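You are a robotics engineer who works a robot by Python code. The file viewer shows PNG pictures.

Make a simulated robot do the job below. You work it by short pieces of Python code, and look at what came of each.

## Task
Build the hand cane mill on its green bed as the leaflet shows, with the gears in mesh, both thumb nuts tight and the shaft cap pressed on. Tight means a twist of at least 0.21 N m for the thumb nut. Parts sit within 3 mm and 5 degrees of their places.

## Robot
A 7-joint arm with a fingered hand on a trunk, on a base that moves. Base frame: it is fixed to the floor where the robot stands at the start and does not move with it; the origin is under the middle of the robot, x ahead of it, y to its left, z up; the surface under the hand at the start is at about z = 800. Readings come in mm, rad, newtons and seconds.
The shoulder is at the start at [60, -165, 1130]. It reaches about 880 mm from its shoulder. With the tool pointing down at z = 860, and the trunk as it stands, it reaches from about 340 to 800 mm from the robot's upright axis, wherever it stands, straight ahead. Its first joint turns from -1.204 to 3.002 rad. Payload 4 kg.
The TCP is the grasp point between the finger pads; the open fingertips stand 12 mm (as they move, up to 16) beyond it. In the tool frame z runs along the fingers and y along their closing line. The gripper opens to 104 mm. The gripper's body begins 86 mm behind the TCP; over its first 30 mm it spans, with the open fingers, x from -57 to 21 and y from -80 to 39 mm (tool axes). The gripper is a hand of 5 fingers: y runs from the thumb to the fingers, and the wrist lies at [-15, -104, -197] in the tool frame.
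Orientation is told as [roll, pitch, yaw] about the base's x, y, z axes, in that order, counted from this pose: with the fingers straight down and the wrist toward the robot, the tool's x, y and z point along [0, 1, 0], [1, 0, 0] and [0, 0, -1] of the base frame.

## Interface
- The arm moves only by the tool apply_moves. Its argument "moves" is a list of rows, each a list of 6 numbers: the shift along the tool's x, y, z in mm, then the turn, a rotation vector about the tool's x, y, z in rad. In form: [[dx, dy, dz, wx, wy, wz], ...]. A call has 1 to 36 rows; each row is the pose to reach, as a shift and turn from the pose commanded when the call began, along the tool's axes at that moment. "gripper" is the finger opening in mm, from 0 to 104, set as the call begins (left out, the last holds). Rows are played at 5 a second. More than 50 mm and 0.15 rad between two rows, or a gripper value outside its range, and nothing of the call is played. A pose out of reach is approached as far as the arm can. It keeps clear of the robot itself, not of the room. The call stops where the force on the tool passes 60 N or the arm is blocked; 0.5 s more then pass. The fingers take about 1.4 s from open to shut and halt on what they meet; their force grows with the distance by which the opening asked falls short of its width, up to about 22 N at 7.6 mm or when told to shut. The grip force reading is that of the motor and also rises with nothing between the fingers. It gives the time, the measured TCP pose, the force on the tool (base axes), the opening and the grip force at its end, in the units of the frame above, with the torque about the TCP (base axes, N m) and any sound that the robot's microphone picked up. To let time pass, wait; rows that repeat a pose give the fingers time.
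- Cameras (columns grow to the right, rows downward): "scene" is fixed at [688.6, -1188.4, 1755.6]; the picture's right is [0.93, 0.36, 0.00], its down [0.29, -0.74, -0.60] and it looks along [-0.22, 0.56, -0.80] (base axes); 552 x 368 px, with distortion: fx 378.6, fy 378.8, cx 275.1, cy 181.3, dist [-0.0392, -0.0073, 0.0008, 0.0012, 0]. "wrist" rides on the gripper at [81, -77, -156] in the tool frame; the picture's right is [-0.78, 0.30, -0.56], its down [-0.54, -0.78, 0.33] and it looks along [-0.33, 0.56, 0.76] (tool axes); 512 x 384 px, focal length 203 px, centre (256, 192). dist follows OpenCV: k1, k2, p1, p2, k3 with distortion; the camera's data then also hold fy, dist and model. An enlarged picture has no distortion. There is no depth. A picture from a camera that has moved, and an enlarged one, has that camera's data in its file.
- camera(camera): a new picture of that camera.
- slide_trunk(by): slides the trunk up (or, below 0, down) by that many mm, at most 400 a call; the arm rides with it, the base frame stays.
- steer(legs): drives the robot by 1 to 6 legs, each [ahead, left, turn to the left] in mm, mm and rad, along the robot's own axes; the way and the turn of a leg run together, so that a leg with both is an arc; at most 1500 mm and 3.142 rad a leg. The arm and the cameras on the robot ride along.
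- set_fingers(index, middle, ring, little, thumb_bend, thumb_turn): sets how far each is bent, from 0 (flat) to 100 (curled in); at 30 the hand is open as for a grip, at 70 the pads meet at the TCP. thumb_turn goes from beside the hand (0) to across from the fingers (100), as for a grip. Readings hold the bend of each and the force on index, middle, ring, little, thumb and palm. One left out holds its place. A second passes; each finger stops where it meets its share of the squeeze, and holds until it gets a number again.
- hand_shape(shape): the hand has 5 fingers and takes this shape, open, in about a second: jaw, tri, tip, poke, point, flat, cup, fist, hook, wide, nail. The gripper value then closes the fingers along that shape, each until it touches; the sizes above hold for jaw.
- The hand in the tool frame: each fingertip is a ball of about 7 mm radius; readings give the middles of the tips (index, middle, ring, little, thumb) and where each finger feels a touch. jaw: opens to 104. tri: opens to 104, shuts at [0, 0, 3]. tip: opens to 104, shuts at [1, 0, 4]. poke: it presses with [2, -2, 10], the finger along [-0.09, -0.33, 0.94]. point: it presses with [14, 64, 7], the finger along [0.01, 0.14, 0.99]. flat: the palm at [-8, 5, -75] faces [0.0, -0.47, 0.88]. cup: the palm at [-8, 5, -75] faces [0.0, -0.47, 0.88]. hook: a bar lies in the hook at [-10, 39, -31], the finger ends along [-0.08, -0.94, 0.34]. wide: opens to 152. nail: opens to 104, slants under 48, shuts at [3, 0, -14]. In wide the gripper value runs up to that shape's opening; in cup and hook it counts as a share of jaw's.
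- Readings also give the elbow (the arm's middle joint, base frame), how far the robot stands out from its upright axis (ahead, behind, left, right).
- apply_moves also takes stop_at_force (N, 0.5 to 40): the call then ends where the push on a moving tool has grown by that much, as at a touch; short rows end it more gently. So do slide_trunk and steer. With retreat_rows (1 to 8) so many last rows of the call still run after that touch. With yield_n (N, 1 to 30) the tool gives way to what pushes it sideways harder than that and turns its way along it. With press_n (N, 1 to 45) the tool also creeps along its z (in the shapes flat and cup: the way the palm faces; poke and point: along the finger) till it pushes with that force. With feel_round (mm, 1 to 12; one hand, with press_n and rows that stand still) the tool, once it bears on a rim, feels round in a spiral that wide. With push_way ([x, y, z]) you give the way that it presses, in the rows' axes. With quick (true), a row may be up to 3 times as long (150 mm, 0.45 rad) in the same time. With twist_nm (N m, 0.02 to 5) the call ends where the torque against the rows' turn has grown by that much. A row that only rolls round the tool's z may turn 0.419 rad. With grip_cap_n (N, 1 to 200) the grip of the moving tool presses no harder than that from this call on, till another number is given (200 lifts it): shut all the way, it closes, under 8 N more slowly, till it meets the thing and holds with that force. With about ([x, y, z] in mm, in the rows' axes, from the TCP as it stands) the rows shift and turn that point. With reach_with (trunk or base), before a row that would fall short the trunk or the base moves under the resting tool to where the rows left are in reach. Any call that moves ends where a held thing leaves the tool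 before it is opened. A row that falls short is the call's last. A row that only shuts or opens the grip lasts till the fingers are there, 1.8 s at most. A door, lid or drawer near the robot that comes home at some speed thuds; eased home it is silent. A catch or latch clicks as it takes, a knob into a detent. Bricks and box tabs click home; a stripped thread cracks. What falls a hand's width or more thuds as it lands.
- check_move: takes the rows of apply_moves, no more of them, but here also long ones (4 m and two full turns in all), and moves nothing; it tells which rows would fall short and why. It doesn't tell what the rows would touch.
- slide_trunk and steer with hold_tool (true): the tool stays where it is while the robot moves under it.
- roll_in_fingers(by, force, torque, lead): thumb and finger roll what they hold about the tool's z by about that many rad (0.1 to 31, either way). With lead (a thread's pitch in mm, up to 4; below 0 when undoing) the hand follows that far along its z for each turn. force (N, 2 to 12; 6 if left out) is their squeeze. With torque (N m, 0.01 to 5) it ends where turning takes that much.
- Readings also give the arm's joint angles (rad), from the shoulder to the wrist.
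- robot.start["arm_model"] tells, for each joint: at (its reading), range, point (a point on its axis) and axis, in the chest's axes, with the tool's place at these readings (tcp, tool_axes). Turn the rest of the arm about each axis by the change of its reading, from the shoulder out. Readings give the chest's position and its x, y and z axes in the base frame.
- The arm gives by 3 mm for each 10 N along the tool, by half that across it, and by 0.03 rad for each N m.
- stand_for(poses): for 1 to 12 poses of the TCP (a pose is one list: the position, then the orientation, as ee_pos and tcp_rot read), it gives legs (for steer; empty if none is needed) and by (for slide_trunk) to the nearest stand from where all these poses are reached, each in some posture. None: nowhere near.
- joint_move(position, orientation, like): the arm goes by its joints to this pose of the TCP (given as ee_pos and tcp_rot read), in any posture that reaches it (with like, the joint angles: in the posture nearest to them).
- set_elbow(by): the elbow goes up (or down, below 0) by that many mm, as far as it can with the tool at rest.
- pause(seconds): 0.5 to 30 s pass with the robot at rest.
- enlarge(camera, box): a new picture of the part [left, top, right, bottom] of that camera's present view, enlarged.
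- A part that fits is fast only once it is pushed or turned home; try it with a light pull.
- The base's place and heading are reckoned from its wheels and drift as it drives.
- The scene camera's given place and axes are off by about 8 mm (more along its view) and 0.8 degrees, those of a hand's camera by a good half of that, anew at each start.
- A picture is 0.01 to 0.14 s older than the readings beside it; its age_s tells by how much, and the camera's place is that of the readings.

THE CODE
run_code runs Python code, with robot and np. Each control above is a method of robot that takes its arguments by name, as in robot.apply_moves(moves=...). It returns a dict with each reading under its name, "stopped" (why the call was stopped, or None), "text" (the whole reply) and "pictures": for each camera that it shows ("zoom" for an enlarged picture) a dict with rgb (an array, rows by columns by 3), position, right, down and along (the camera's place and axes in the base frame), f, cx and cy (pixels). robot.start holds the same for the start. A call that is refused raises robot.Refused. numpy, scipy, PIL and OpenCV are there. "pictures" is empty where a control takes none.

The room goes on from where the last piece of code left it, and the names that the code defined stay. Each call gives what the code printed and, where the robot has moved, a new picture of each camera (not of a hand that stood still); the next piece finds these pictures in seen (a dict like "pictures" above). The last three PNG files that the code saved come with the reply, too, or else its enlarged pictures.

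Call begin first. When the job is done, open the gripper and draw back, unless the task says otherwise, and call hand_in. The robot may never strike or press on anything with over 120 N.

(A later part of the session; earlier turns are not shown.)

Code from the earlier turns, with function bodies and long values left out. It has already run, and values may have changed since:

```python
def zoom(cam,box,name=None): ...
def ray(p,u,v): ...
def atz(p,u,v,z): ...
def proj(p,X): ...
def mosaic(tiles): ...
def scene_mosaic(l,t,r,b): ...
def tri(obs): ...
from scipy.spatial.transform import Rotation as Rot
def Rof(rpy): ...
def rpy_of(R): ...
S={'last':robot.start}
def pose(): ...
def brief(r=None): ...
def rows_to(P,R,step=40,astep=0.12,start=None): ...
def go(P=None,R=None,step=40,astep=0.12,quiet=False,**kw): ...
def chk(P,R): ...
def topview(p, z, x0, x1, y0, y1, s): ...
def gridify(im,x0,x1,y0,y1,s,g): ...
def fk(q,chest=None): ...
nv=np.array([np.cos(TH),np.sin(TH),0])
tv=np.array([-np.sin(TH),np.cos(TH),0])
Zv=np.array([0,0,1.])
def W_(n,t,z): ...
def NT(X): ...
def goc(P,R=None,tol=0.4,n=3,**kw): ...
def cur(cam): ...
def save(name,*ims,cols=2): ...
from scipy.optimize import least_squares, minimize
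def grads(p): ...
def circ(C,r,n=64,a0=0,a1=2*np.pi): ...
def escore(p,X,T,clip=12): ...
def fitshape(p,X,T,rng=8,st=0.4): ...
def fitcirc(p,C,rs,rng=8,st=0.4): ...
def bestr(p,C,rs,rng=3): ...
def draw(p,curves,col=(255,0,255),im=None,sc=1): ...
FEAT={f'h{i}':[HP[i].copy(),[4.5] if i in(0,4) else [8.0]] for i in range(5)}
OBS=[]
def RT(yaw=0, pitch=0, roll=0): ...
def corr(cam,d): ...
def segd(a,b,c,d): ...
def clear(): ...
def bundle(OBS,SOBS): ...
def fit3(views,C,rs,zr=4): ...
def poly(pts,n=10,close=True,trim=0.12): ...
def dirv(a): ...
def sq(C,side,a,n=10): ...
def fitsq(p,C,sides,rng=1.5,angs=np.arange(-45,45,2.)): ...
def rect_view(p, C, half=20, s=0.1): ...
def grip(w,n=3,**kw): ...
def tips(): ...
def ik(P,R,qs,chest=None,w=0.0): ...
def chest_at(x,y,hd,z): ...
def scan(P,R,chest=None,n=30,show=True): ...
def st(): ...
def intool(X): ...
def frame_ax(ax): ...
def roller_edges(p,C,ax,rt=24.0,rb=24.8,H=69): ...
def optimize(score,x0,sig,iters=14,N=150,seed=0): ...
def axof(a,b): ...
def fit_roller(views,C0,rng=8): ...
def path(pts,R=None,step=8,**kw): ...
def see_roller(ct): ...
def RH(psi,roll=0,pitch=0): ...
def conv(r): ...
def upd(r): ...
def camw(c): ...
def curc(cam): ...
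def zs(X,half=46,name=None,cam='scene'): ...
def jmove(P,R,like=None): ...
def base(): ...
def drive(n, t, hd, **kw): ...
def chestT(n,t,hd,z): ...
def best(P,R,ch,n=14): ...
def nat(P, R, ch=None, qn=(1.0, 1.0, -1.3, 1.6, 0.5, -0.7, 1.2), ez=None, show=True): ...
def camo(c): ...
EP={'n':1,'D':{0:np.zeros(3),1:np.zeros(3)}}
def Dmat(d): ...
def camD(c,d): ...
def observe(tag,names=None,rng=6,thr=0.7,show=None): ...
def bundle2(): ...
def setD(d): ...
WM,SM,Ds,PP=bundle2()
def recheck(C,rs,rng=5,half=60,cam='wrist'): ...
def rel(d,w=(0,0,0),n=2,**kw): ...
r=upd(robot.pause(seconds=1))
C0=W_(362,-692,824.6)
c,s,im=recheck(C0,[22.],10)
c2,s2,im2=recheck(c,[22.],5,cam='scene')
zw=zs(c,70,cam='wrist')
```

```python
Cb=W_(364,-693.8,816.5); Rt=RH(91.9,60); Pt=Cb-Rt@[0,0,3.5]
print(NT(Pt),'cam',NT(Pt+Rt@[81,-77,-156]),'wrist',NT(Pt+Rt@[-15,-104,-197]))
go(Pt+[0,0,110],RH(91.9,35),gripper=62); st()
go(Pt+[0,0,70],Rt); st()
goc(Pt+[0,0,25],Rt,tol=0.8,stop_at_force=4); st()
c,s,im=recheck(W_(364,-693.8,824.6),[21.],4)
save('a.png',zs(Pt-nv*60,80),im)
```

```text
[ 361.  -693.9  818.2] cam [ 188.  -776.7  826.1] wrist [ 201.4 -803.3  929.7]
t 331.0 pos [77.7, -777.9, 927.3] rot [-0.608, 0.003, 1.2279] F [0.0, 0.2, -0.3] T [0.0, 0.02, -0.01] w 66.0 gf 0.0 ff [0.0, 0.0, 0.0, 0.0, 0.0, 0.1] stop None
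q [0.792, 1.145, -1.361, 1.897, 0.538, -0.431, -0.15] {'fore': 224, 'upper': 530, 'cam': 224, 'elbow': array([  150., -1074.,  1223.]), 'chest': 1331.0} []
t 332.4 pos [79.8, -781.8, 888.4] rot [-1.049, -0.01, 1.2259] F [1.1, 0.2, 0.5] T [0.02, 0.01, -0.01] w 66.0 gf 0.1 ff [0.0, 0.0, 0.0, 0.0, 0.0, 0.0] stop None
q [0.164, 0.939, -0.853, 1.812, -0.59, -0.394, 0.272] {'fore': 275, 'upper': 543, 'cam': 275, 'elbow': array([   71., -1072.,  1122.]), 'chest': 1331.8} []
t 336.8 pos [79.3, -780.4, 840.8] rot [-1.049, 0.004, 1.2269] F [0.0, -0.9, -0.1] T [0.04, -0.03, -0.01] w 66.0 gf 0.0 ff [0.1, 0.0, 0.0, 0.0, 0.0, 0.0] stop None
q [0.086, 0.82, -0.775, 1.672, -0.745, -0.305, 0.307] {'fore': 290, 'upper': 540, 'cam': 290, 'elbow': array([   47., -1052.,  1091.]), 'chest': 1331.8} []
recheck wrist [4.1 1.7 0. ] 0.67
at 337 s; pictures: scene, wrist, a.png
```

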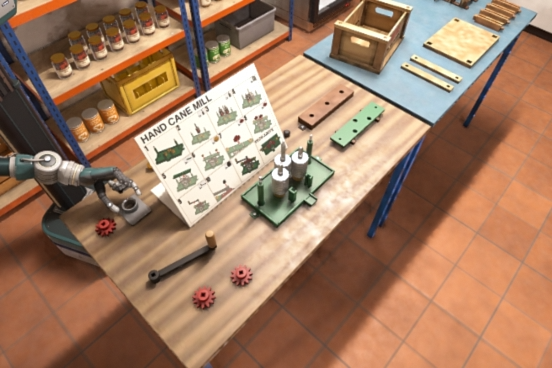

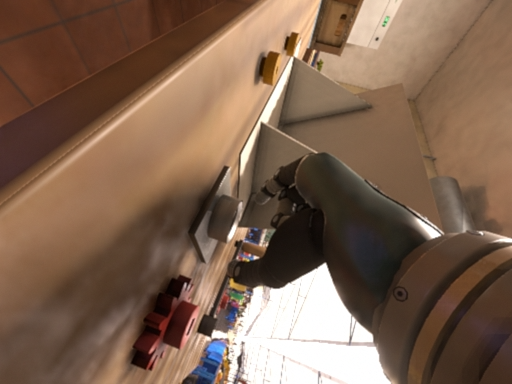

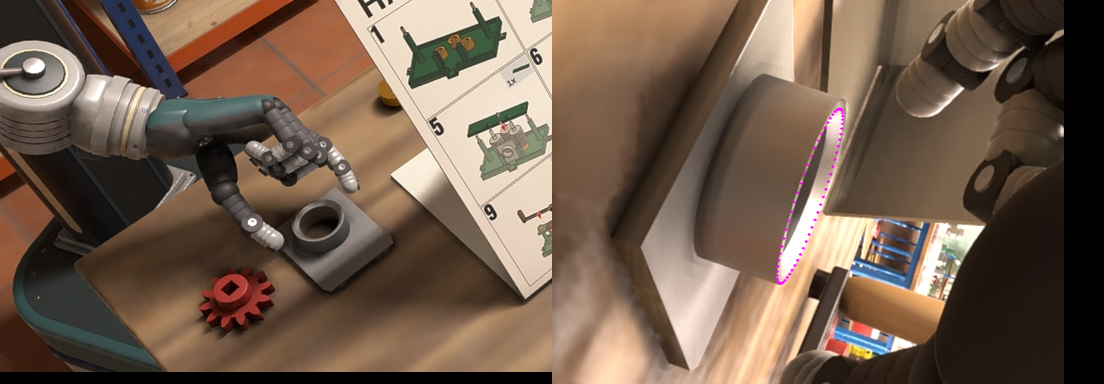

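```python
goc(Pt,Rt,tol=0.8,stop_at_force=3); st(); print([NT(x) for x in tips()])
save('a.png',zs(Pt-nv*20,55),draw(zs(Pt,55,cam='wrist'),[x for x in tips()]+[circ(W_(364,-693.8,824.6),21)[0]]))
```

```text
t 340.2 pos [79.4, -779.2, 816.7] rot [-1.052, -0.002, 1.2179] F [-0.2, -0.3, 0.3] T [-0.04, -0.03, 0.02] w 66.0 gf 0.1 ff [0.0, 0.0, 0.0, 0.1, 0.0, 0.1] stop None
q [0.03, 0.721, -0.677, 1.578, -0.869, -0.227, 0.339] {'fore': 301, 'upper': 541, 'cam': 301, 'elbow': array([   28., -1037.,  1069.]), 'chest': 1331.8} []
[array([ 363.9, -657.9,  814.3]), array([ 325. , -699.8,  848.6]), array([ 325.9, -702.8,  865.1]), array([ 326.9, -703.7,  879.3]), array([ 365.1, -733.2,  815.3])]
at 340 s; pictures: scene, wrist, a.png
```

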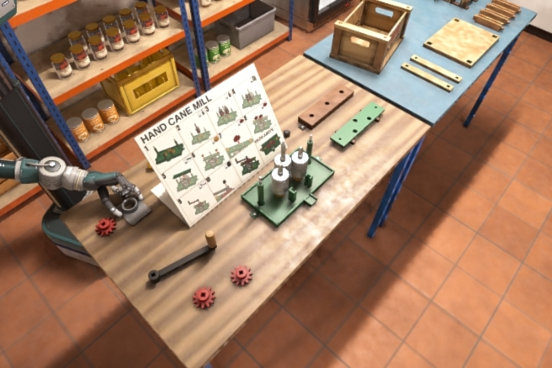

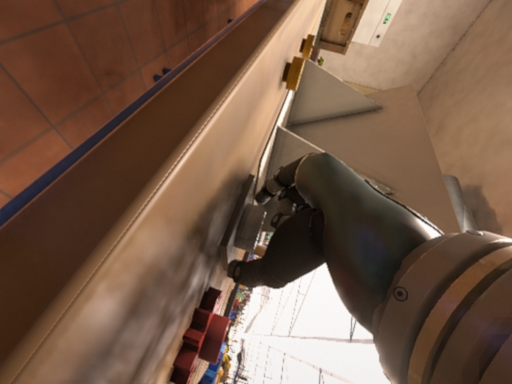

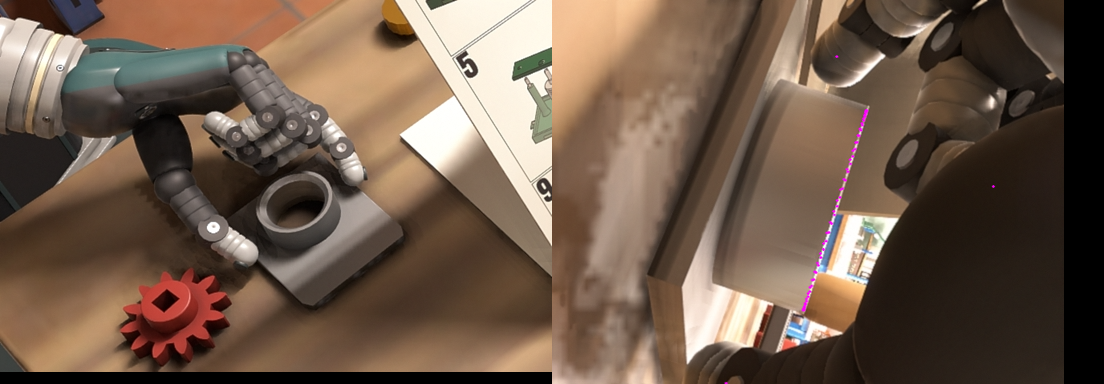

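```python
go(pose()[0]+Zv*1.3+tv*1.3,step=1)
r=grip(0,6,grip_cap_n=12); print(r['fingertips'])
# plate model: origin = collar axis on the plate's back; ex = width, ey = up, ez = collar direction
def plate_edges(p,C,R):
    w,up,dn,th=36,35,53,5
    face=np.array([[-w,up,th],[w,up,th],[w,-dn+4.5,th],[w-2.5,-dn,th],[-w+2.5,-dn,th],[-w,-dn+4.5,th]],float)
    v=R.T@(p['position']-C); X=[];T=[]
    for i in(0,1,3,5):
        a,b=face[i],face[(i+1)%6]; nrm=np.cross([0,0,1],b-a); side=(v-a)@nrm>0
        for zz,vis in((th,v[2]>th or side),(0,v[2]<0 or side)):
            if vis:
                x,t_=poly([np.r_[a[:2],zz],np.r_[b[:2],zz]],16,False,0.05); X.append(x);T.append(t_)
    for r_ in(21.5,):
        x,t_=circ([0,0,24],r_,48); X.append(x);T.append(t_)
    return np.vstack(X)@R.T+C,np.vstack(T)@R.T
RP0=np.stack([np.cross(dirv(181.9),Zv),dirv(181.9),Zv],1); CP0=W_(364,-693.8,800.6)
p,R=pose(); PLt=(R.T@(CP0-p),R.T@RP0)
def fit_plate(sig=(1,1,1,3,1,1),half=75,it=16):
    global PLt
    p,R=pose(); C0=p+R@PLt[0]; Rp=R@PLt[1]; piv=C0+Rp@[0,0,15]
    vs=[zs(C0+Rp@[0,-8,8]),zs(C0+Rp@[0,0,8],half,cam='wrist')]
    def mk(x): Rn=Rp@Rot.from_rotvec(np.radians(x[3:6])).as_matrix(); return piv+x[:3]-Rn@[0,0,15],Rn
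    sc=lambda x: sum(escore(v,*plate_edges(v,C+(x[6:9] if i==0 else 0),Rn)).mean() for C,Rn in[mk(x)] for i,v in enumerate(vs))/2-0.004*np.sum(x[6:9]**2)
    x,s=optimize(sc,np.zeros(9),list(sig)+[0.7]*3,iters=it,N=200); C,Rn=mk(x); PLt=(R.T@(C-p),R.T@Rn)
    th=np.degrees(np.arctan2(-PLt[1][2,1],-PLt[1][2,2]))
    print('t',S['last']['t'],'score %.2f'%s,'dx',x,'C',NT(C),'up',NT(Rn[:,1]*100),'normal',NT(Rn[:,2]*100),'theta %.1f'%th)
    return C,Rn,[draw(v,[plate_edges(v,C+(x[6:9] if i==0 else 0),Rn)[0]]) for i,v in enumerate(vs)],x[6:9]
go(pose()[0]+[0,0,25],step=6); upd(robot.pause(seconds=0.5)); C,Rn,im1,_=fit_plate()
upd(robot.pause(seconds=5)); C,Rn,im2,_=fit_plate(); print(S['last']['fingertips'])
save('a.png',*im1,*im2)
```

```text
t 341.0 pos [79.6, -778.5, 819.8] rot [-1.051, -0.004, 1.2179] F [0.7, 0.3, -0.3] T [0.01, 0.0, -0.03] w 66.0 gf 0.1 ff [0.0, 0.0, 0.0, 0.0, 0.1, 0.0] stop None
t 343.7 pos [79.5, -778.7, 819.4] rot [-1.048, -0.004, 1.2169] F [-0.7, -0.3, -0.7] T [-0.02, -0.01, -0.01] w 35.9 gf 12.6 ff [12.1, 0.0, 0.0, 0.1, 11.9, 0.0] stop None
[[-0.5, 23.3, 4.2], [-8.5, -3.9, -58.0], [-24.7, -6.1, -64.5], [-37.2, -6.0, -69.7], [-0.4, -29.1, 3.9]]
t 345.0 pos [79.9, -777.8, 843.1] rot [-1.048, -0.004, 1.2169] F [-0.5, 0.4, -0.8] T [0.02, 0.01, 0.0] w 35.9 gf 11.6 ff [12.1, 0.0, 0.0, 0.0, 11.9, 0.1] stop None
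t 345.5 score 0.61 dx [-1.1 -2.3  2.3  1.7 -0.4  0.5  0.1  0.3 -0. ] C [ 363.3 -695.3  826.7] up [-99.9  -4.1   2.9] normal [  3.   -0.6 100. ] theta 61.7
t 350.5 score 0.61 dx [-1.4  0.7 -0.1 -0.1 -0.   0.3  1.1 -0.2 -0.5] C [ 361.7 -695.   826.6] up [-99.9  -4.6   2.8] normal [  2.8  -0.6 100. ] theta 61.7
[[-0.5, 23.3, 4.2], [-9.0, -2.0, -57.8], [-25.3, -5.1, -65.7], [-36.8, -4.8, -70.2], [-0.4, -29.1, 3.9]]
at 351 s; pictures: scene, wrist, a.png
```

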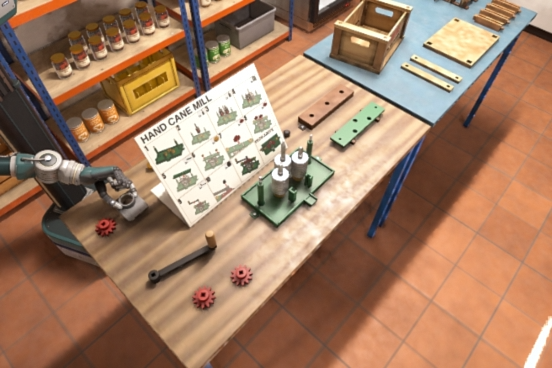

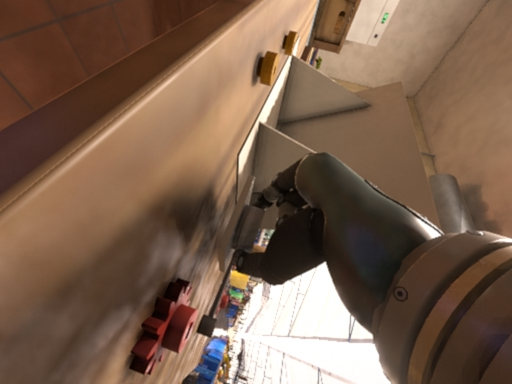

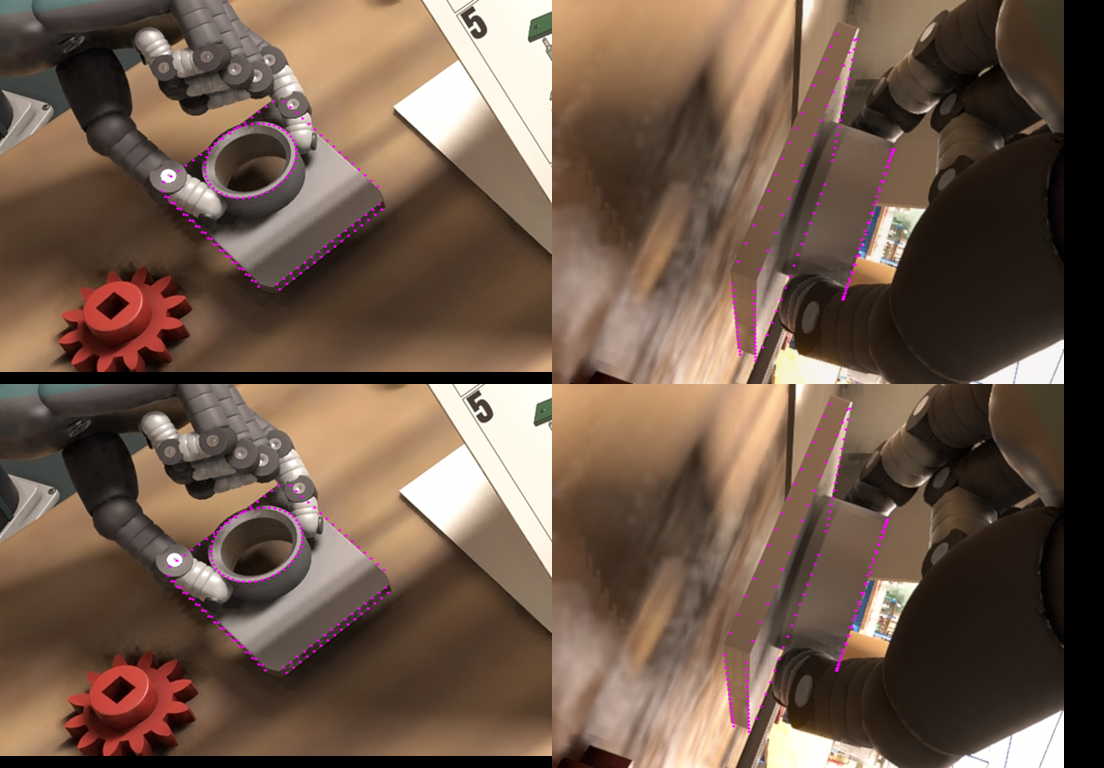

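```python
path([W_(375,-725,900),W_(420,-735,980)],RH(90,20),step=12); st()
print(chk(W_(480,-720,1170),RH(80,15)))
path([W_(480,-720,1170)],RH(80,15),step=14); st(); print(S['last']['fingertips'])
save('a.png',zs(pose()[0],75,cam='wrist'))
```

```text
t 355.6 pos [117.4, -839.1, 980.8] rot [-0.353, 0.004, 1.1949] F [0.2, 0.3, -1.0] T [-0.04, -0.04, 0.01] w 35.4 gf 11.5 ff [11.6, 0.0, 0.0, 0.1, 11.4, 0.0] stop None
q [1.48, 1.175, -1.92, 1.677, 1.738, -0.443, -0.915] {'fore': 247, 'upper': 536, 'cam': 222, 'elbow': array([  180., -1066.,  1305.]), 'chest': 1328.4} []
every row is in reach
fingertips at the last pose, as now bent (base frame): [[200.0, -826.0, 1166.0], [179.0, -844.0, 1228.0], [190.0, -853.0, 1240.0], [198.0, -859.0, 1247.0], [171.0, -870.0, 1167.0]]
t 360.4 pos [180.2, -845.2, 1168.9] rot [-0.258, -0.005, 1.0229] F [-0.2, -0.7, -0.8] T [0.0, 0.0, -0.01] w 35.9 gf 12.2 ff [12.2, 0.1, 0.0, 0.0, 11.8, 0.0] stop None
q [1.766, 1.091, -1.749, 1.511, 1.834, -0.899, -0.693] {'fore': 356, 'upper': 539, 'cam': 280, 'elbow': array([  197., -1042.,  1364.]), 'chest': 1334.3} []
[[0.0, 22.6, 4.1], [-9.0, -2.0, -57.8], [-24.8, -4.0, -66.2], [-36.8, -4.8, -70.2], [-1.1, -29.5, 3.7]]
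at 360 s; pictures: scene, wrist, a.png
```

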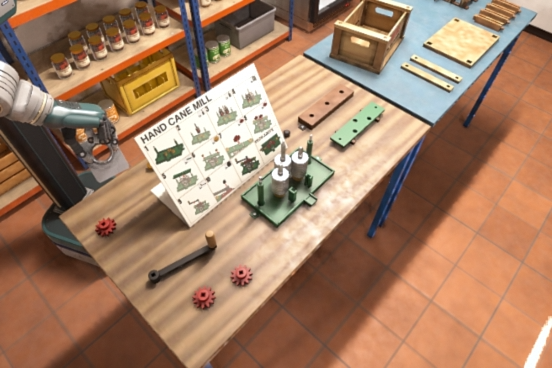

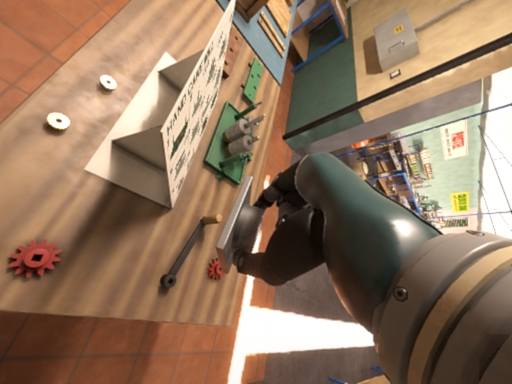

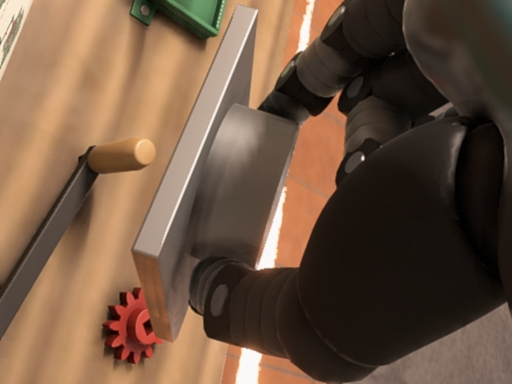

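```python
drive(-30,-490,47); print(NT(pose()[0]),S['last']['fingertips'])
```

```text
t 363.9 pos [472.2, -431.4, 1168.8] rot [-0.257, -0.003, 1.3969] F [0.1, 0.1, -0.6] T [0.0, 0.0, 0.01] w 35.7 gf 11.5 ff [11.7, 0.1, 0.1, 0.0, 11.6, 0.0] stop None
base [ -39.1 -487.     0. ] 46.98316498215745 [670.0, 240.0, 240.0, 530.0]
[ 598.1 -226.6 1168.8] [[-0.2, 22.9, 3.9], [-9.0, -2.0, -57.8], [-24.8, -4.0, -66.2], [-36.8, -4.8, -70.2], [0.6, -27.6, 2.8]]
at 364 s; pictures: scene, wrist
```

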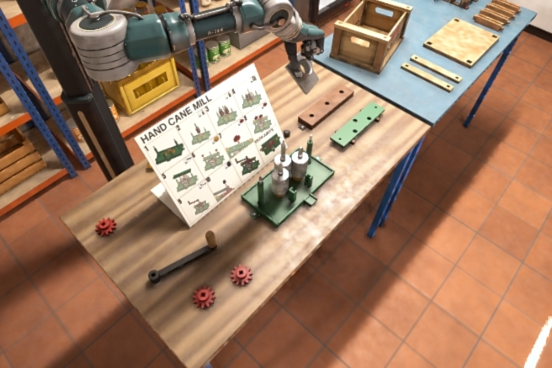

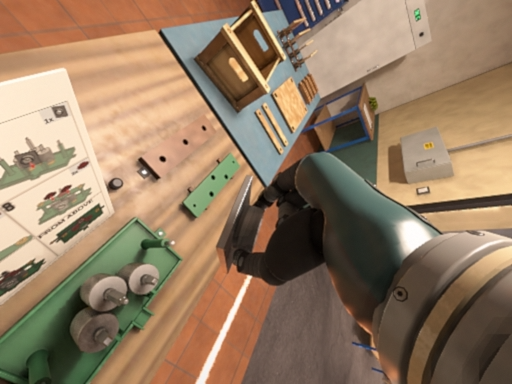

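```python
for b in[(80,-485,47,1330),(80,-485,47,1290),(80,-540,47,1300)]:
    print(b); q=S['last']['joint angles']
    for P,R in[(W_(720,-310,1100),RH(90,0)),(W_(720,-310,1000),RH(90,-28)),(W_(703,-310,925),RH(90.5,-28)),(W_(703,-310,875),RH(90.5,-28))]:
        q=nat(P,R,chestT(*b),q)
drive(85,-520,47); print(NT(pose()[0]),S['last']['fingertips']); st()
```

```text
(80, -485, 47, 1330)
   err 0.0 m 0.98 clr 243 [ 1.26  1.25 -1.26  1.47  1.85 -1.03 -0.65] [ 552. -678. 1299.]
   err 0.0 m 0.56 clr 192 [ 0.97  0.88 -0.88  0.78  1.97 -1.45 -0.89] [ 556. -581. 1214.]
   err 0.0 m 0.65 clr 179 [ 0.93  0.84 -1.06  0.69  2.12 -1.33 -1.05] [ 550. -570. 1195.]
   err 0.0 m 0.36 clr 164 [ 0.94  0.69 -1.09  0.39  2.15 -1.35 -1.23] [ 540. -524. 1177.]
(80, -485, 47, 1290)
   err 0.0 m 0.90 clr 209 [ 1.36  1.25 -1.28  1.47  1.86 -1.11 -0.61] [ 553. -677. 1272.]
   err 0.0 m 0.61 clr 179 [ 1.14  0.98 -1.18  0.86  2.17 -1.4  -0.86] [ 566. -597. 1213.]
   err 0.0 m 0.57 clr 166 [ 1.07  0.94 -1.32  0.82  2.29 -1.27 -0.99] [ 561. -590. 1192.]
   err 0.0 m 0.51 clr 152 [ 1.02  0.84 -1.35  0.65  2.35 -1.27 -1.12] [ 556. -562. 1169.]
(80, -540, 47, 1300)
   err 0.0 m 0.92 clr 218 [ 1.37  1.11 -1.29  1.39  1.79 -1.09 -0.56] [ 567. -687. 1274.]
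   err 0.0 m 0.60 clr 182 [ 1.16  0.81 -1.13  0.71  2.08 -1.4  -0.85] [ 566. -597. 1211.]
   err 0.0 m 0.61 clr 167 [ 1.09  0.77 -1.27  0.65  2.23 -1.29 -0.99] [ 559. -588. 1188.]
   err 0.0 m 0.33 clr 149 [ 1.05  0.62 -1.22  0.36  2.21 -1.34 -1.15] [ 543. -544. 1164.]
t 365.9 pos [578.3, -506.0, 1169.0] rot [-0.257, -0.005, 1.3999] F [0.6, -0.7, -1.4] T [0.02, -0.01, 0.0] w 35.7 gf 12.2 ff [11.7, 0.0, 0.1, 0.0, 11.6, 0.1] stop None
base [  85.  -518.2    0. ] 47.21234810020977 [671.0, 240.0, 240.0, 530.0]
[ 724.2 -256.8 1169. ] [[-0.2, 22.9, 3.9], [-9.0, -2.0, -57.8], [-24.8, -4.0, -66.2], [-36.8, -4.8, -70.2], [0.6, -27.6, 2.8]]
q [1.765, 1.091, -1.749, 1.51, 1.836, -0.899, -0.696] {'fore': 352, 'upper': 273, 'cam': 330, 'elbow': array([ 575., -660., 1364.]), 'chest': 1333.7} []
at 366 s; pictures: scene, wrist
```

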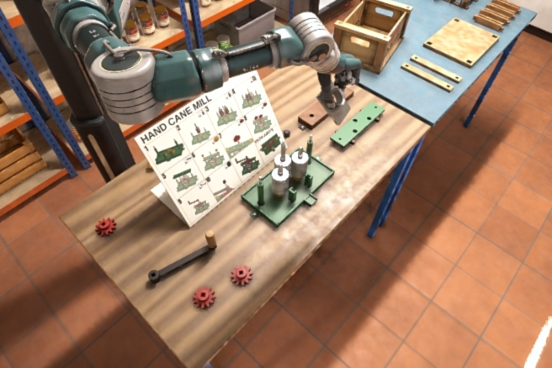

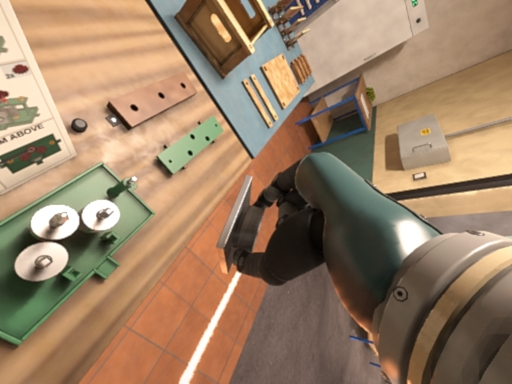

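```python
def newep():
    EP['n']+=1; EP['D'][EP['n']]=EP['D'][EP['n']-1].copy()
def solveD():
    ob=[o for o in OBS if o['ep']==EP['n']]; tags=sorted({o['tag'] for o in ob},key=str)
    def res(x):
        V=x[3:].reshape(-1,6); r=[(x[:3]-EP['D'][EP['n']])/30,(V[:,:3]/0.5).ravel(),(V[:,3:]/1.2).ravel()]
        for o in ob: r.append((proj(corr(camD(o['cam'],x[:3]),WM+V[tags.index(o['tag'])]),o.get('X',FEAT[o['k']][0]))-o['uv'])/1.0)
        return np.concatenate(r)
    s=least_squares(res,np.r_[EP['D'][EP['n']],np.zeros(6*len(tags))],loss='soft_l1'); print('D',s.x[:3],'res px',np.abs(s.fun[-2*len(ob):]).max().round(1),len(ob)); setD(s.x[:3])
newep()
ims=observe(30,['r0','r1','r2','h0','h2','h4'],12,0.65); solveD(); save('a.png',*ims,cols=3)
path([W_(740,-320,1060)],RH(90.5,0),step=14); st(); upd(robot.pause(seconds=0.5))
observe(31,['r0','r1','r2','h0','h2','h4'],4,0.6); solveD()
r=upd(robot.slide_trunk(by=-35)); st()
path([W_(730,-312,975)],RH(90.5,-28.3),step=10); st(); upd(robot.pause(seconds=0.5))
observe(32,['r0','r1','r2','h0','h2','h4'],4,0.6); solveD()
C,Rn,im1,dx=fit_plate(); save('b.png',*im1)
```

```text
30 h0:0.93[ 6.5 -5.4] h2:0.93[ 6.  -5.2] h4:0.94[ 5.3 -5.3] r0:0.90[ 4.2 -4.9] r1:0.89[ 3.6 -5.2] r2:0.90[ 4.3 -4.8]
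D [-6.9  5.7  7.4] res px 1.6 6
t 368.9 pos [569.7, -570.7, 1059.7] rot [-0.003, 0.002, 1.2054] F [-0.4, 1.0, -1.6] T [-0.01, -0.05, 0.0] w 35.7 gf 12.4 ff [11.8, 0.0, 0.0, 0.1, 11.6, 0.0] stop None
q [1.552, 1.171, -1.772, 1.381, 2.035, -0.831, -0.761] {'fore': 318, 'upper': 258, 'cam': 310, 'elbow': array([ 568., -682., 1324.]), 'chest': 1334.0} []
31 h0:0.93[-0.9  2.7] h2:0.93[-1.   2.1] h4:0.94[-1.1  1.6] r0:0.79[-1.7  1. ] r1:0.92[-2.   0.7] r2:0.84[-1.6  1.4]
D [-6.1  5.   8.4] res px 1.8 12
q [1.587, 1.175, -1.806, 1.388, 2.047, -0.829, -0.759] {'fore': 298, 'upper': 224, 'cam': 294, 'elbow': array([ 571., -682., 1295.]), 'chest': 1296.0} []
t 372.6 pos [564.5, -560.9, 975.2] rot [0.501, -0.002, 1.1984] F [-0.2, -0.8, -1.6] T [-0.02, 0.02, 0.01] w 35.5 gf 12.6 ff [11.8, 0.0, 0.1, 0.0, 11.6, 0.1] stop None
q [1.325, 0.881, -1.662, 0.731, 2.508, -1.292, -0.995] {'fore': 256, 'upper': 196, 'cam': 360, 'elbow': array([ 582., -591., 1236.]), 'chest': 1296.1} []
32 h0:0.93[-0.6  2.4] h2:0.93[-0.7  1.6] h4:0.94[-0.8  0.9] r0:0.79[-1.8  0. ] r1:0.88[-1.9 -0.5] r2:0.82[-1.6  0.3]
D [-5.5  4.7  9.7] res px 1.4 18
t 373.1 score 0.41 dx [-0.5  1.6  1.4 -5.8  1.8  0.2 -0.9  0.  -0.3] C [ 714.7 -313.6  974.1] up [-9.5 -2.9 99.5] normal [99.5  3.5  9.6] theta 55.8
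at 373 s; pictures: scene, wrist, a.png, b.png
```

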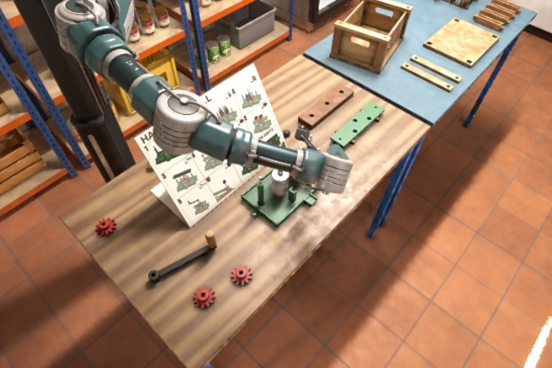

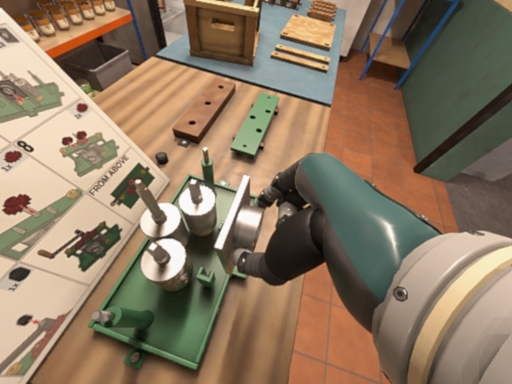

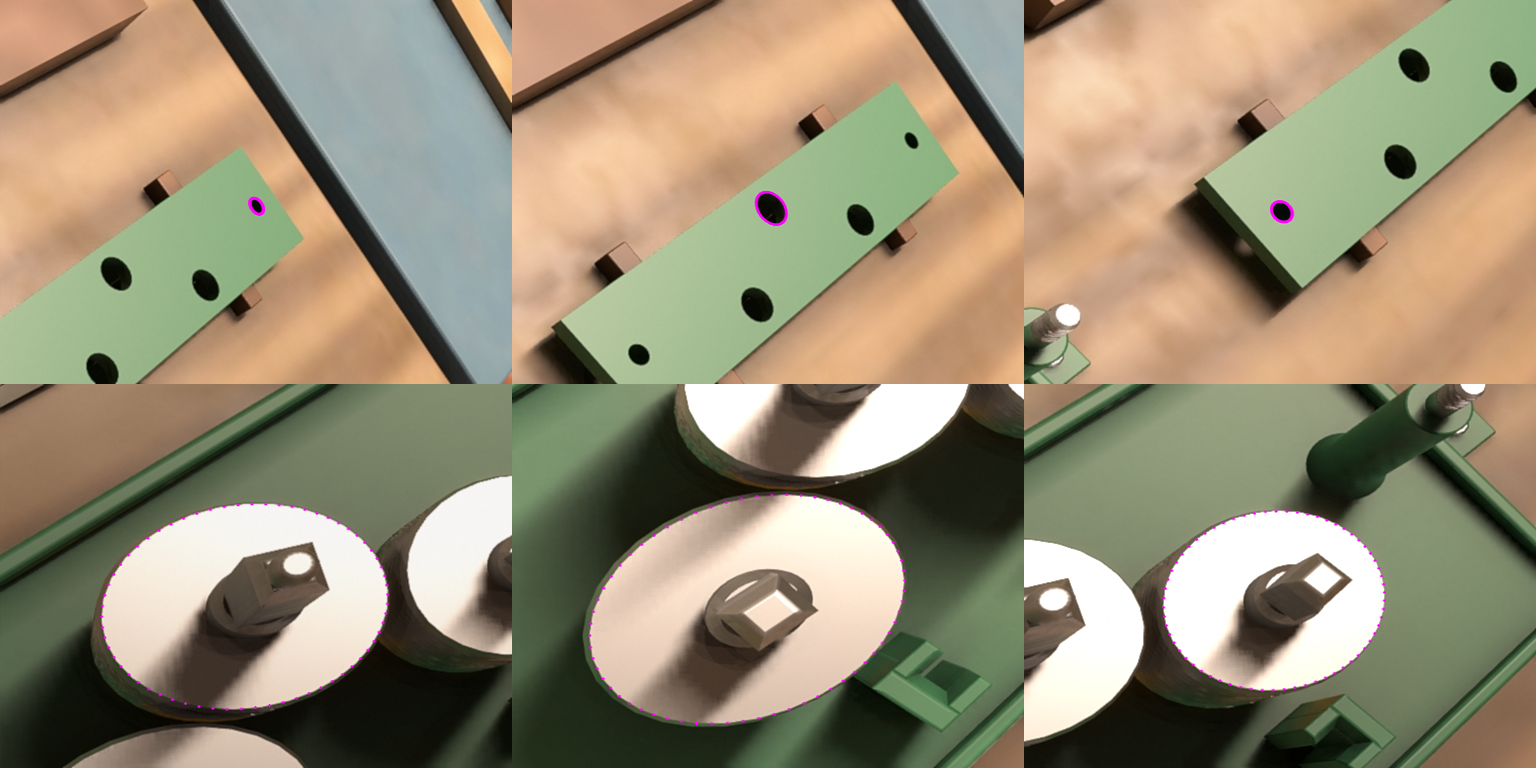

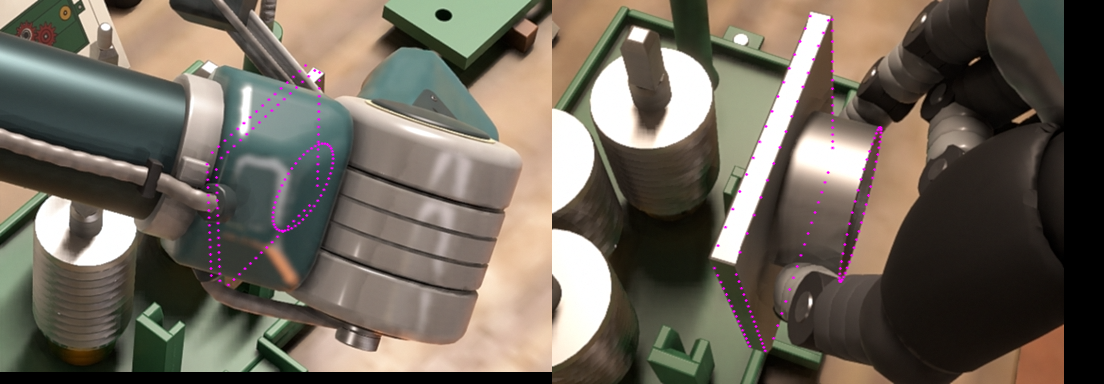

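```python
def fit_plate(sig=(1,1,1,2,1,1),half=75,it=16):
    global PLt
    p,R=pose(); C0=p+R@PLt[0]; Rp=R@PLt[1]; piv=C0+Rp@[0,0,15]
    v=zs(C0+Rp@[0,-5,0],half,cam='wrist')
    def mk(x): Rn=Rp@Rot.from_rotvec(np.radians(x[3:6])).as_matrix(); return piv+x[:3]-Rn@[0,0,15],Rn
    sc=lambda x: escore(v,*plate_edges(v,*mk(x))).mean()
    x,s=optimize(sc,np.zeros(6),sig,iters=it,N=200); C,Rn=mk(x); PLt=(R.T@(C-p),R.T@Rn)
    th=np.degrees(np.arctan2(-PLt[1][2,1],-PLt[1][2,2]))
    print('score %.2f'%s,'dx',x,'C',NT(C),'up',NT(Rn[:,1]*100),'normal',NT(Rn[:,2]*100),'bottom mid',NT(C+Rn@[0,-53,2.5]),'theta %.1f'%th)
    return C,Rn,draw(v,[plate_edges(v,C,Rn)[0]])
BA=0.65; bn,bt=dirv(BA),dirv(BA+90)
BC=(PP['b1']+PP['b2'])/2; BC[2]=0
SL=BC+46*bn+862*Zv
def guide(s,c=None):
    c=SL if c is None else c
    return poly([c+bn*a+bt*s*b for a,b in[(-6,30),(-10,30),(-10,44),(10,44),(10,30),(6,30),(6,39),(-6,39)]],8,True,0.15)
RPT=np.stack([np.cross(Zv,bn),Zv,bn],1)
def plate_to(Ct,**kw):
    R=RPT@PLt[1].T; P=Ct-R@PLt[0]; return P,R
C,Rn,im=fit_plate()
P,R=plate_to(SL-2.5*bn+Zv*(53+25)); print(NT(P),chk(P,R)); nat(P,R,None,S['last']['joint angles'])
upd(robot.slide_trunk(by=-25)); st()
path([P],R,step=6); st(); upd(robot.pause(seconds=0.5))
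C,Rn,im=fit_plate()
zg=zs(SL-bt*25,43,cam='wrist'); d,s=fitshape(zg,*guide(-1),4,0.3); print('guide L',NT(d),s)
save('a.png',im,draw(zg,[guide(-1,SL+d)[0],guide(1,SL+d)[0]]),zs(SL+[0,0,10]),cols=3)
```

```text
score 0.66 dx [ 0.   0.2 -0.1 -0.1 -0.2 -0.3] C [ 714.6 -313.4  974. ] up [-9.7 -2.5 99.5] normal [99.5  3.2  9.8] bottom mid [ 722.3 -312.   921.5] theta 55.7
[ 706.2 -308.2  939.3] every row is in reach
fingertips at the last pose, as now bent (base frame): [[555.0, -529.0, 935.0], [584.0, -569.0, 982.0], [600.0, -578.0, 980.0], [611.0, -584.0, 977.0], [536.0, -578.0, 937.0]]
   err 0.0 m 0.61 clr 169 [ 1.09  0.82 -1.24  0.67  2.25 -1.38 -0.91] [ 572. -581. 1187.]
q [1.29, 0.874, -1.597, 0.716, 2.464, -1.3, -0.991] {'fore': 243, 'upper': 174, 'cam': 355, 'elbow': array([ 584., -591., 1212.]), 'chest': 1275.7} []
t 375.9 pos [543.1, -549.0, 939.2] rot [0.593, 0.028, 1.1757] F [0.3, 0.6, -1.5] T [0.02, -0.01, 0.02] w 34.5 gf 12.3 ff [11.3, 0.0, 0.0, 0.0, 11.2, 0.0] stop None
q [1.227, 0.885, -1.529, 0.773, 2.44, -1.304, -0.892] {'fore': 231, 'upper': 167, 'cam': 344, 'elbow': array([ 578., -596., 1198.]), 'chest': 1275.7} []
score 0.61 dx [-1.   1.5 -0.9 -0.1 -0.   0.6] C [ 688.2 -308.4  939.2] up [ -0.   -0.7 100. ] normal [100.    0.6   0. ] bottom mid [ 690.7 -308.   886.2] theta 55.6
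guide L [-1.8 -0.1  0. ] 0.674736105717318
at 376 s; pictures: scene, wrist, a.png
```

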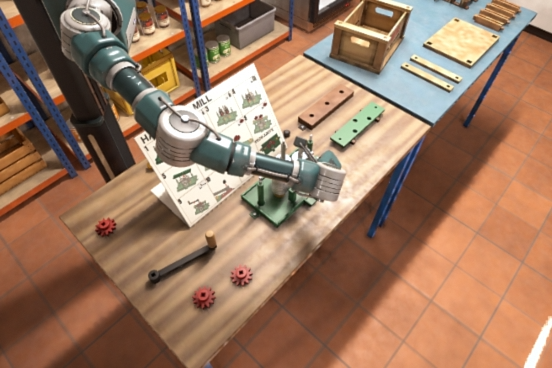

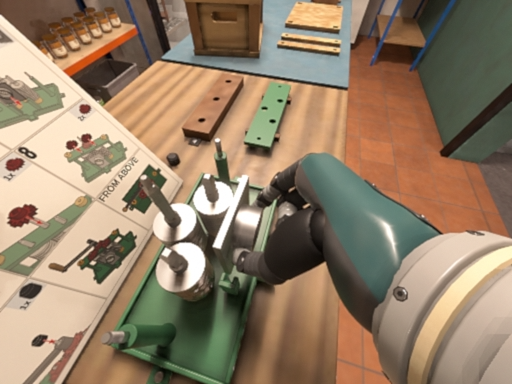

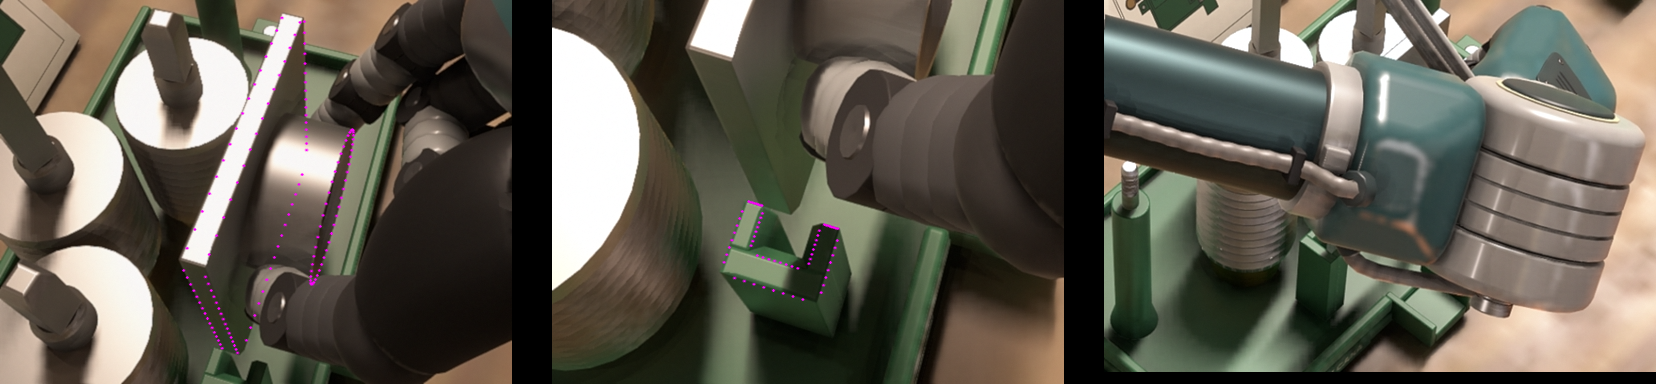

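```python
go(pose()[0]-nv*1.4-tv*0.6-Zv*12,step=4)
r=go(pose()[0]-Zv*25,step=4,stop_at_force=2.5); st(); upd(robot.pause(seconds=0.5)); brief()
C,Rn,im=fit_plate()
zg=zs(SL-bt*25,43,cam='wrist'); d,s=fitshape(zg,*guide(-1),4,0.3); print('guide L',NT(d),s)
save('a.png',im,zg,zs(SL+[0,0,10]),cols=3)
```

```text
t 377.7 pos [541.9, -547.0, 926.8] rot [0.599, 0.024, 1.1777] F [-0.1, -0.1, -1.5] T [0.01, -0.04, -0.02] w 34.5 gf 11.6 ff [11.2, 0.1, 0.1, 0.1, 11.1, 0.0] stop None
t 380.0 pos [540.1, -547.0, 902.8] rot [0.6, 0.023, 1.1757] F [1.3, 0.9, -1.4] T [0.01, -0.02, 0.02] w 35.0 gf 12.1 ff [12.4, 0.0, 0.0, 0.1, 11.7, 0.0] stop None
q [1.154, 0.824, -1.497, 0.667, 2.449, -1.309, -0.969] {'fore': 214, 'upper': 155, 'cam': 339, 'elbow': array([ 572., -578., 1176.]), 'chest': 1275.8} []
t 380.6 pos [539.9, -547.1, 903.2] rot [0.598, 0.023, 1.1777] F [0.1, 1.2, -1.8] T [0.0, -0.01, 0.03] w 35.0 gf 12.0 ff [12.4, 0.0, 0.0, 0.0, 11.8, 0.0] stop None
score 0.60 dx [ 1.1 -1.6  0.9  0.4 -0.8 -0.7] C [ 686.3 -309.5  903.9] up [  0.4   0.4 100. ] normal [100.   -0.5  -0.4] bottom mid [ 688.6 -309.7  850.9] theta 55.9
guide L [-2.7 -0.3  0. ] 0.5381705431742776
at 381 s; pictures: scene, wrist, a.png
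```

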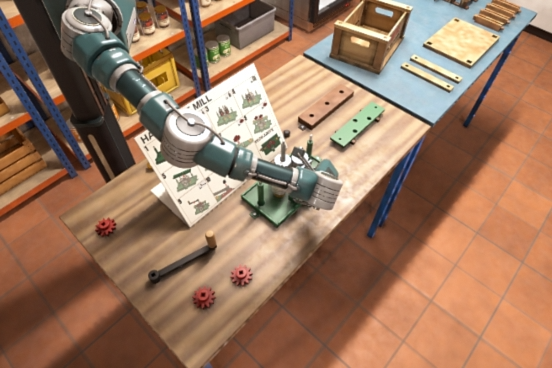

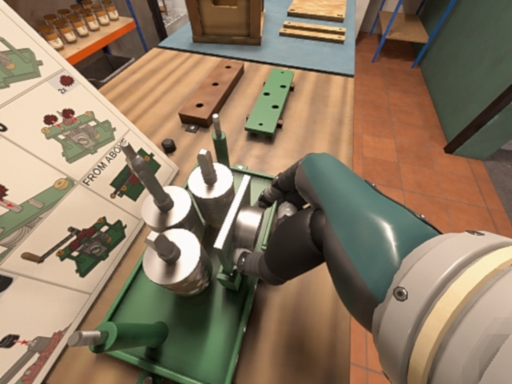

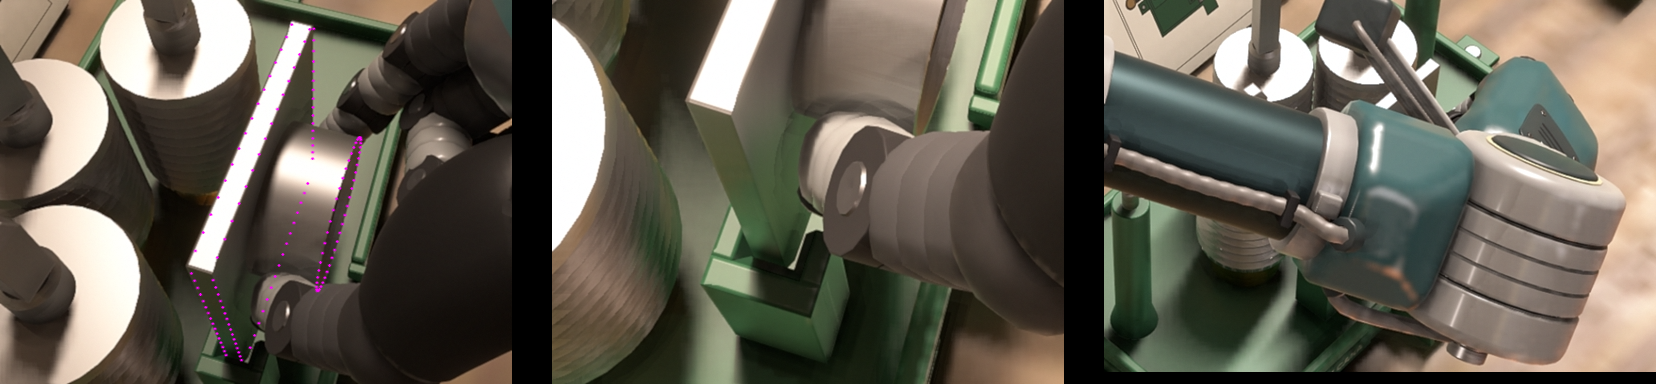

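```python
r=go(pose()[0]-Zv*44,step=4,stop_at_force=3); st(); upd(robot.pause(seconds=0.5)); brief()
C,Rn,im=fit_plate()
zg=zs(SL-bt*25,43,cam='wrist')
save('a.png',im,zg,zs(SL+[0,0,10]),cols=3); print([NT(x) for x in tips()])
```

```text
t 383.1 pos [539.2, -547.9, 871.1] rot [0.599, 0.024, 1.1747] F [0.8, 1.0, 0.3] T [-0.01, -0.02, -0.01] w 36.0 gf 11.7 ff [12.6, 0.0, 0.1, 0.0, 12.8, 0.0] stop stopped in row 10: the force on the tool changed by as much as was asked; the commanded pose now lies on the row's line, as far along as the tool got
q [1.1, 0.75, -1.464, 0.538, 2.447, -1.33, -1.04] {'fore': 198, 'upper': 143, 'cam': 339, 'elbow': array([ 563., -562., 1158.]), 'chest': 1275.7} []
t 383.6 pos [539.1, -547.8, 871.2] rot [0.599, 0.024, 1.1747] F [0.9, 0.4, -0.7] T [0.04, 0.01, 0.0] w 36.0 gf 11.8 ff [12.5, 0.1, 0.1, 0.0, 13.0, 0.1] stop None
score 0.57 dx [ 0.3 -0.   1.   0.5  0.7  0.3] C [ 686.1 -310.5  873.1] up [  1.4  -0.1 100. ] normal [100.    0.3  -1.4] bottom mid [ 687.9 -310.4  820. ] theta 56.4
[array([ 701.2, -285.9,  866.6]), array([ 743.2, -311.8,  913.9]), array([ 761. , -314.2,  912. ]), array([ 773.1, -315.3,  908.5]), array([ 701.3, -338.3,  868.7])]
at 384 s; pictures: scene, wrist, a.png
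```

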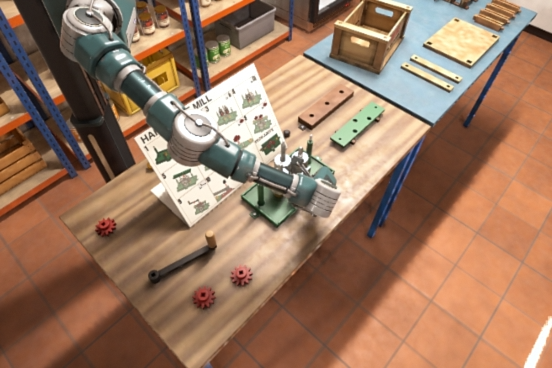

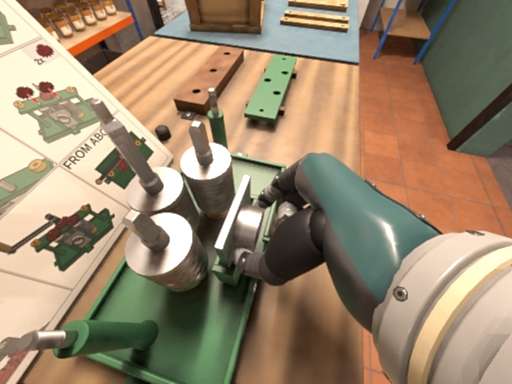

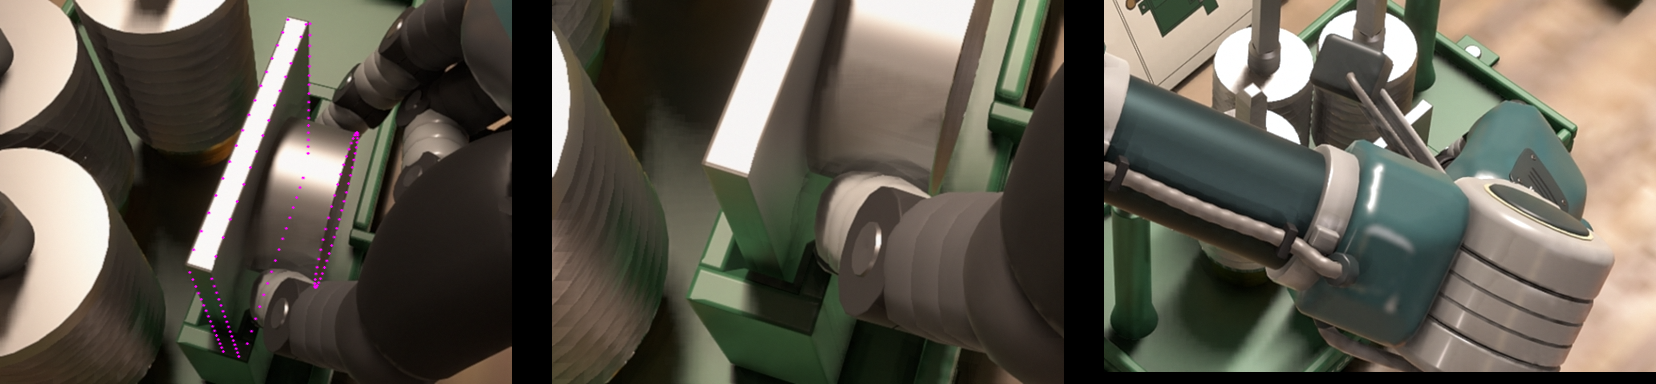

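```python
go(pose()[0]+Zv*2,step=1)
grip(0,4,grip_cap_n=1.5)
r=grip(54,4,grip_cap_n=200); print(r['text'][-300:])
go(pose()[0]+Zv*15+nv*25,step=6,stop_at_force=4); st()
go(pose()[0]+Zv*70+nv*0,step=15); upd(robot.pause(seconds=0.5)); st()
p,R=pose(); Cs=W_(686.3,-310,863); PLt=(R.T@(Cs-p),R.T@RPT)
C,Rn,im=fit_plate(sig=(1,1,3,1,1,1),half=55)
save('a.png',im,zs(SL+[0,0,10]))
```

```text
t 384.2 pos [540.7, -547.6, 873.3] rot [0.601, 0.024, 1.1747] F [0.1, -0.5, -0.3] T [0.0, -0.05, -0.01] w 36.0 gf 12.3 ff [12.4, 0.0, 0.0, 0.1, 12.0, 0.0] stop None
t 385.5 pos [541.1, -548.0, 873.7] rot [0.599, 0.024, 1.1757] F [0.1, 0.9, -1.3] T [0.0, -0.01, 0.01] w 37.6 gf 1.4 ff [2.8, 0.0, 0.1, 0.1, 2.5, 0.0] stop None
t 387.2 pos [539.6, -547.9, 873.3] rot [0.599, 0.024, 1.1757] F [0.0, -0.7, 0.1] T [-0.01, 0.05, 0.01] w 54.7 gf 0.0 ff [0.0, 0.0, 0.1, 0.0, 0.0, 0.0] stop None
n about the tool's z of: [2.618, 0.0]
trunk travel left (down, up): [-770.0, 140.0]
robot x, y, heading: [-106.7, -512.6, 0.445]
stands out: [656.0, 240.0, 240.0, 536.0]
chest position: [-102.1, -516.6, 1275.8]
chest axes: [[0.9044, 0.4266, -0.0029], [-0.4266, 0.9044, 0.0036], [0.0041, -0.002, 1.0]]
t 389.2 pos [559.1, -553.6, 886.3] rot [0.599, 0.025, 1.1747] F [-0.2, 0.6, 0.0] T [-0.03, 0.04, -0.02] w 54.7 gf 0.0 ff [0.0, 0.0, 0.0, 0.0, 0.1, 0.0] stop None
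q [1.161, 0.527, -1.473, 0.044, 2.445, -1.557, -1.185] {'fore': 183, 'upper': 138, 'cam': 359, 'elbow': array([ 548., -485., 1156.]), 'chest': 1275.1} ['out of reach, approached as far as the arm can: row 5 (row 5: joint 4 at its end (1 is at the shoulder); short by 6.0 mm and 0.0 rad)']
t 391.0 pos [554.9, -556.7, 958.6] rot [0.6, 0.025, 1.1747] F [0.5, 0.0, -0.6] T [0.03, 0.01, 0.01] w 54.7 gf 0.1 ff [0.0, 0.0, 0.0, 0.0, 0.0, 0.1] stop None
q [1.246, 0.86, -1.477, 0.696, 2.402, -1.381, -0.888] {'fore': 234, 'upper': 168, 'cam': 361, 'elbow': array([ 580., -584., 1201.]), 'chest': 1273.7} []
score 0.51 dx [ 1.1 -1.3  6.3  0.7 -0.1 -1.2] C [ 687.8 -310.8  869.5] up [  1.2   2.1 100. ] normal [100.    0.9  -1.3] bottom mid [ 689.7 -311.8  816.5] theta 56.3
at 392 s; pictures: scene, wrist, a.png
```

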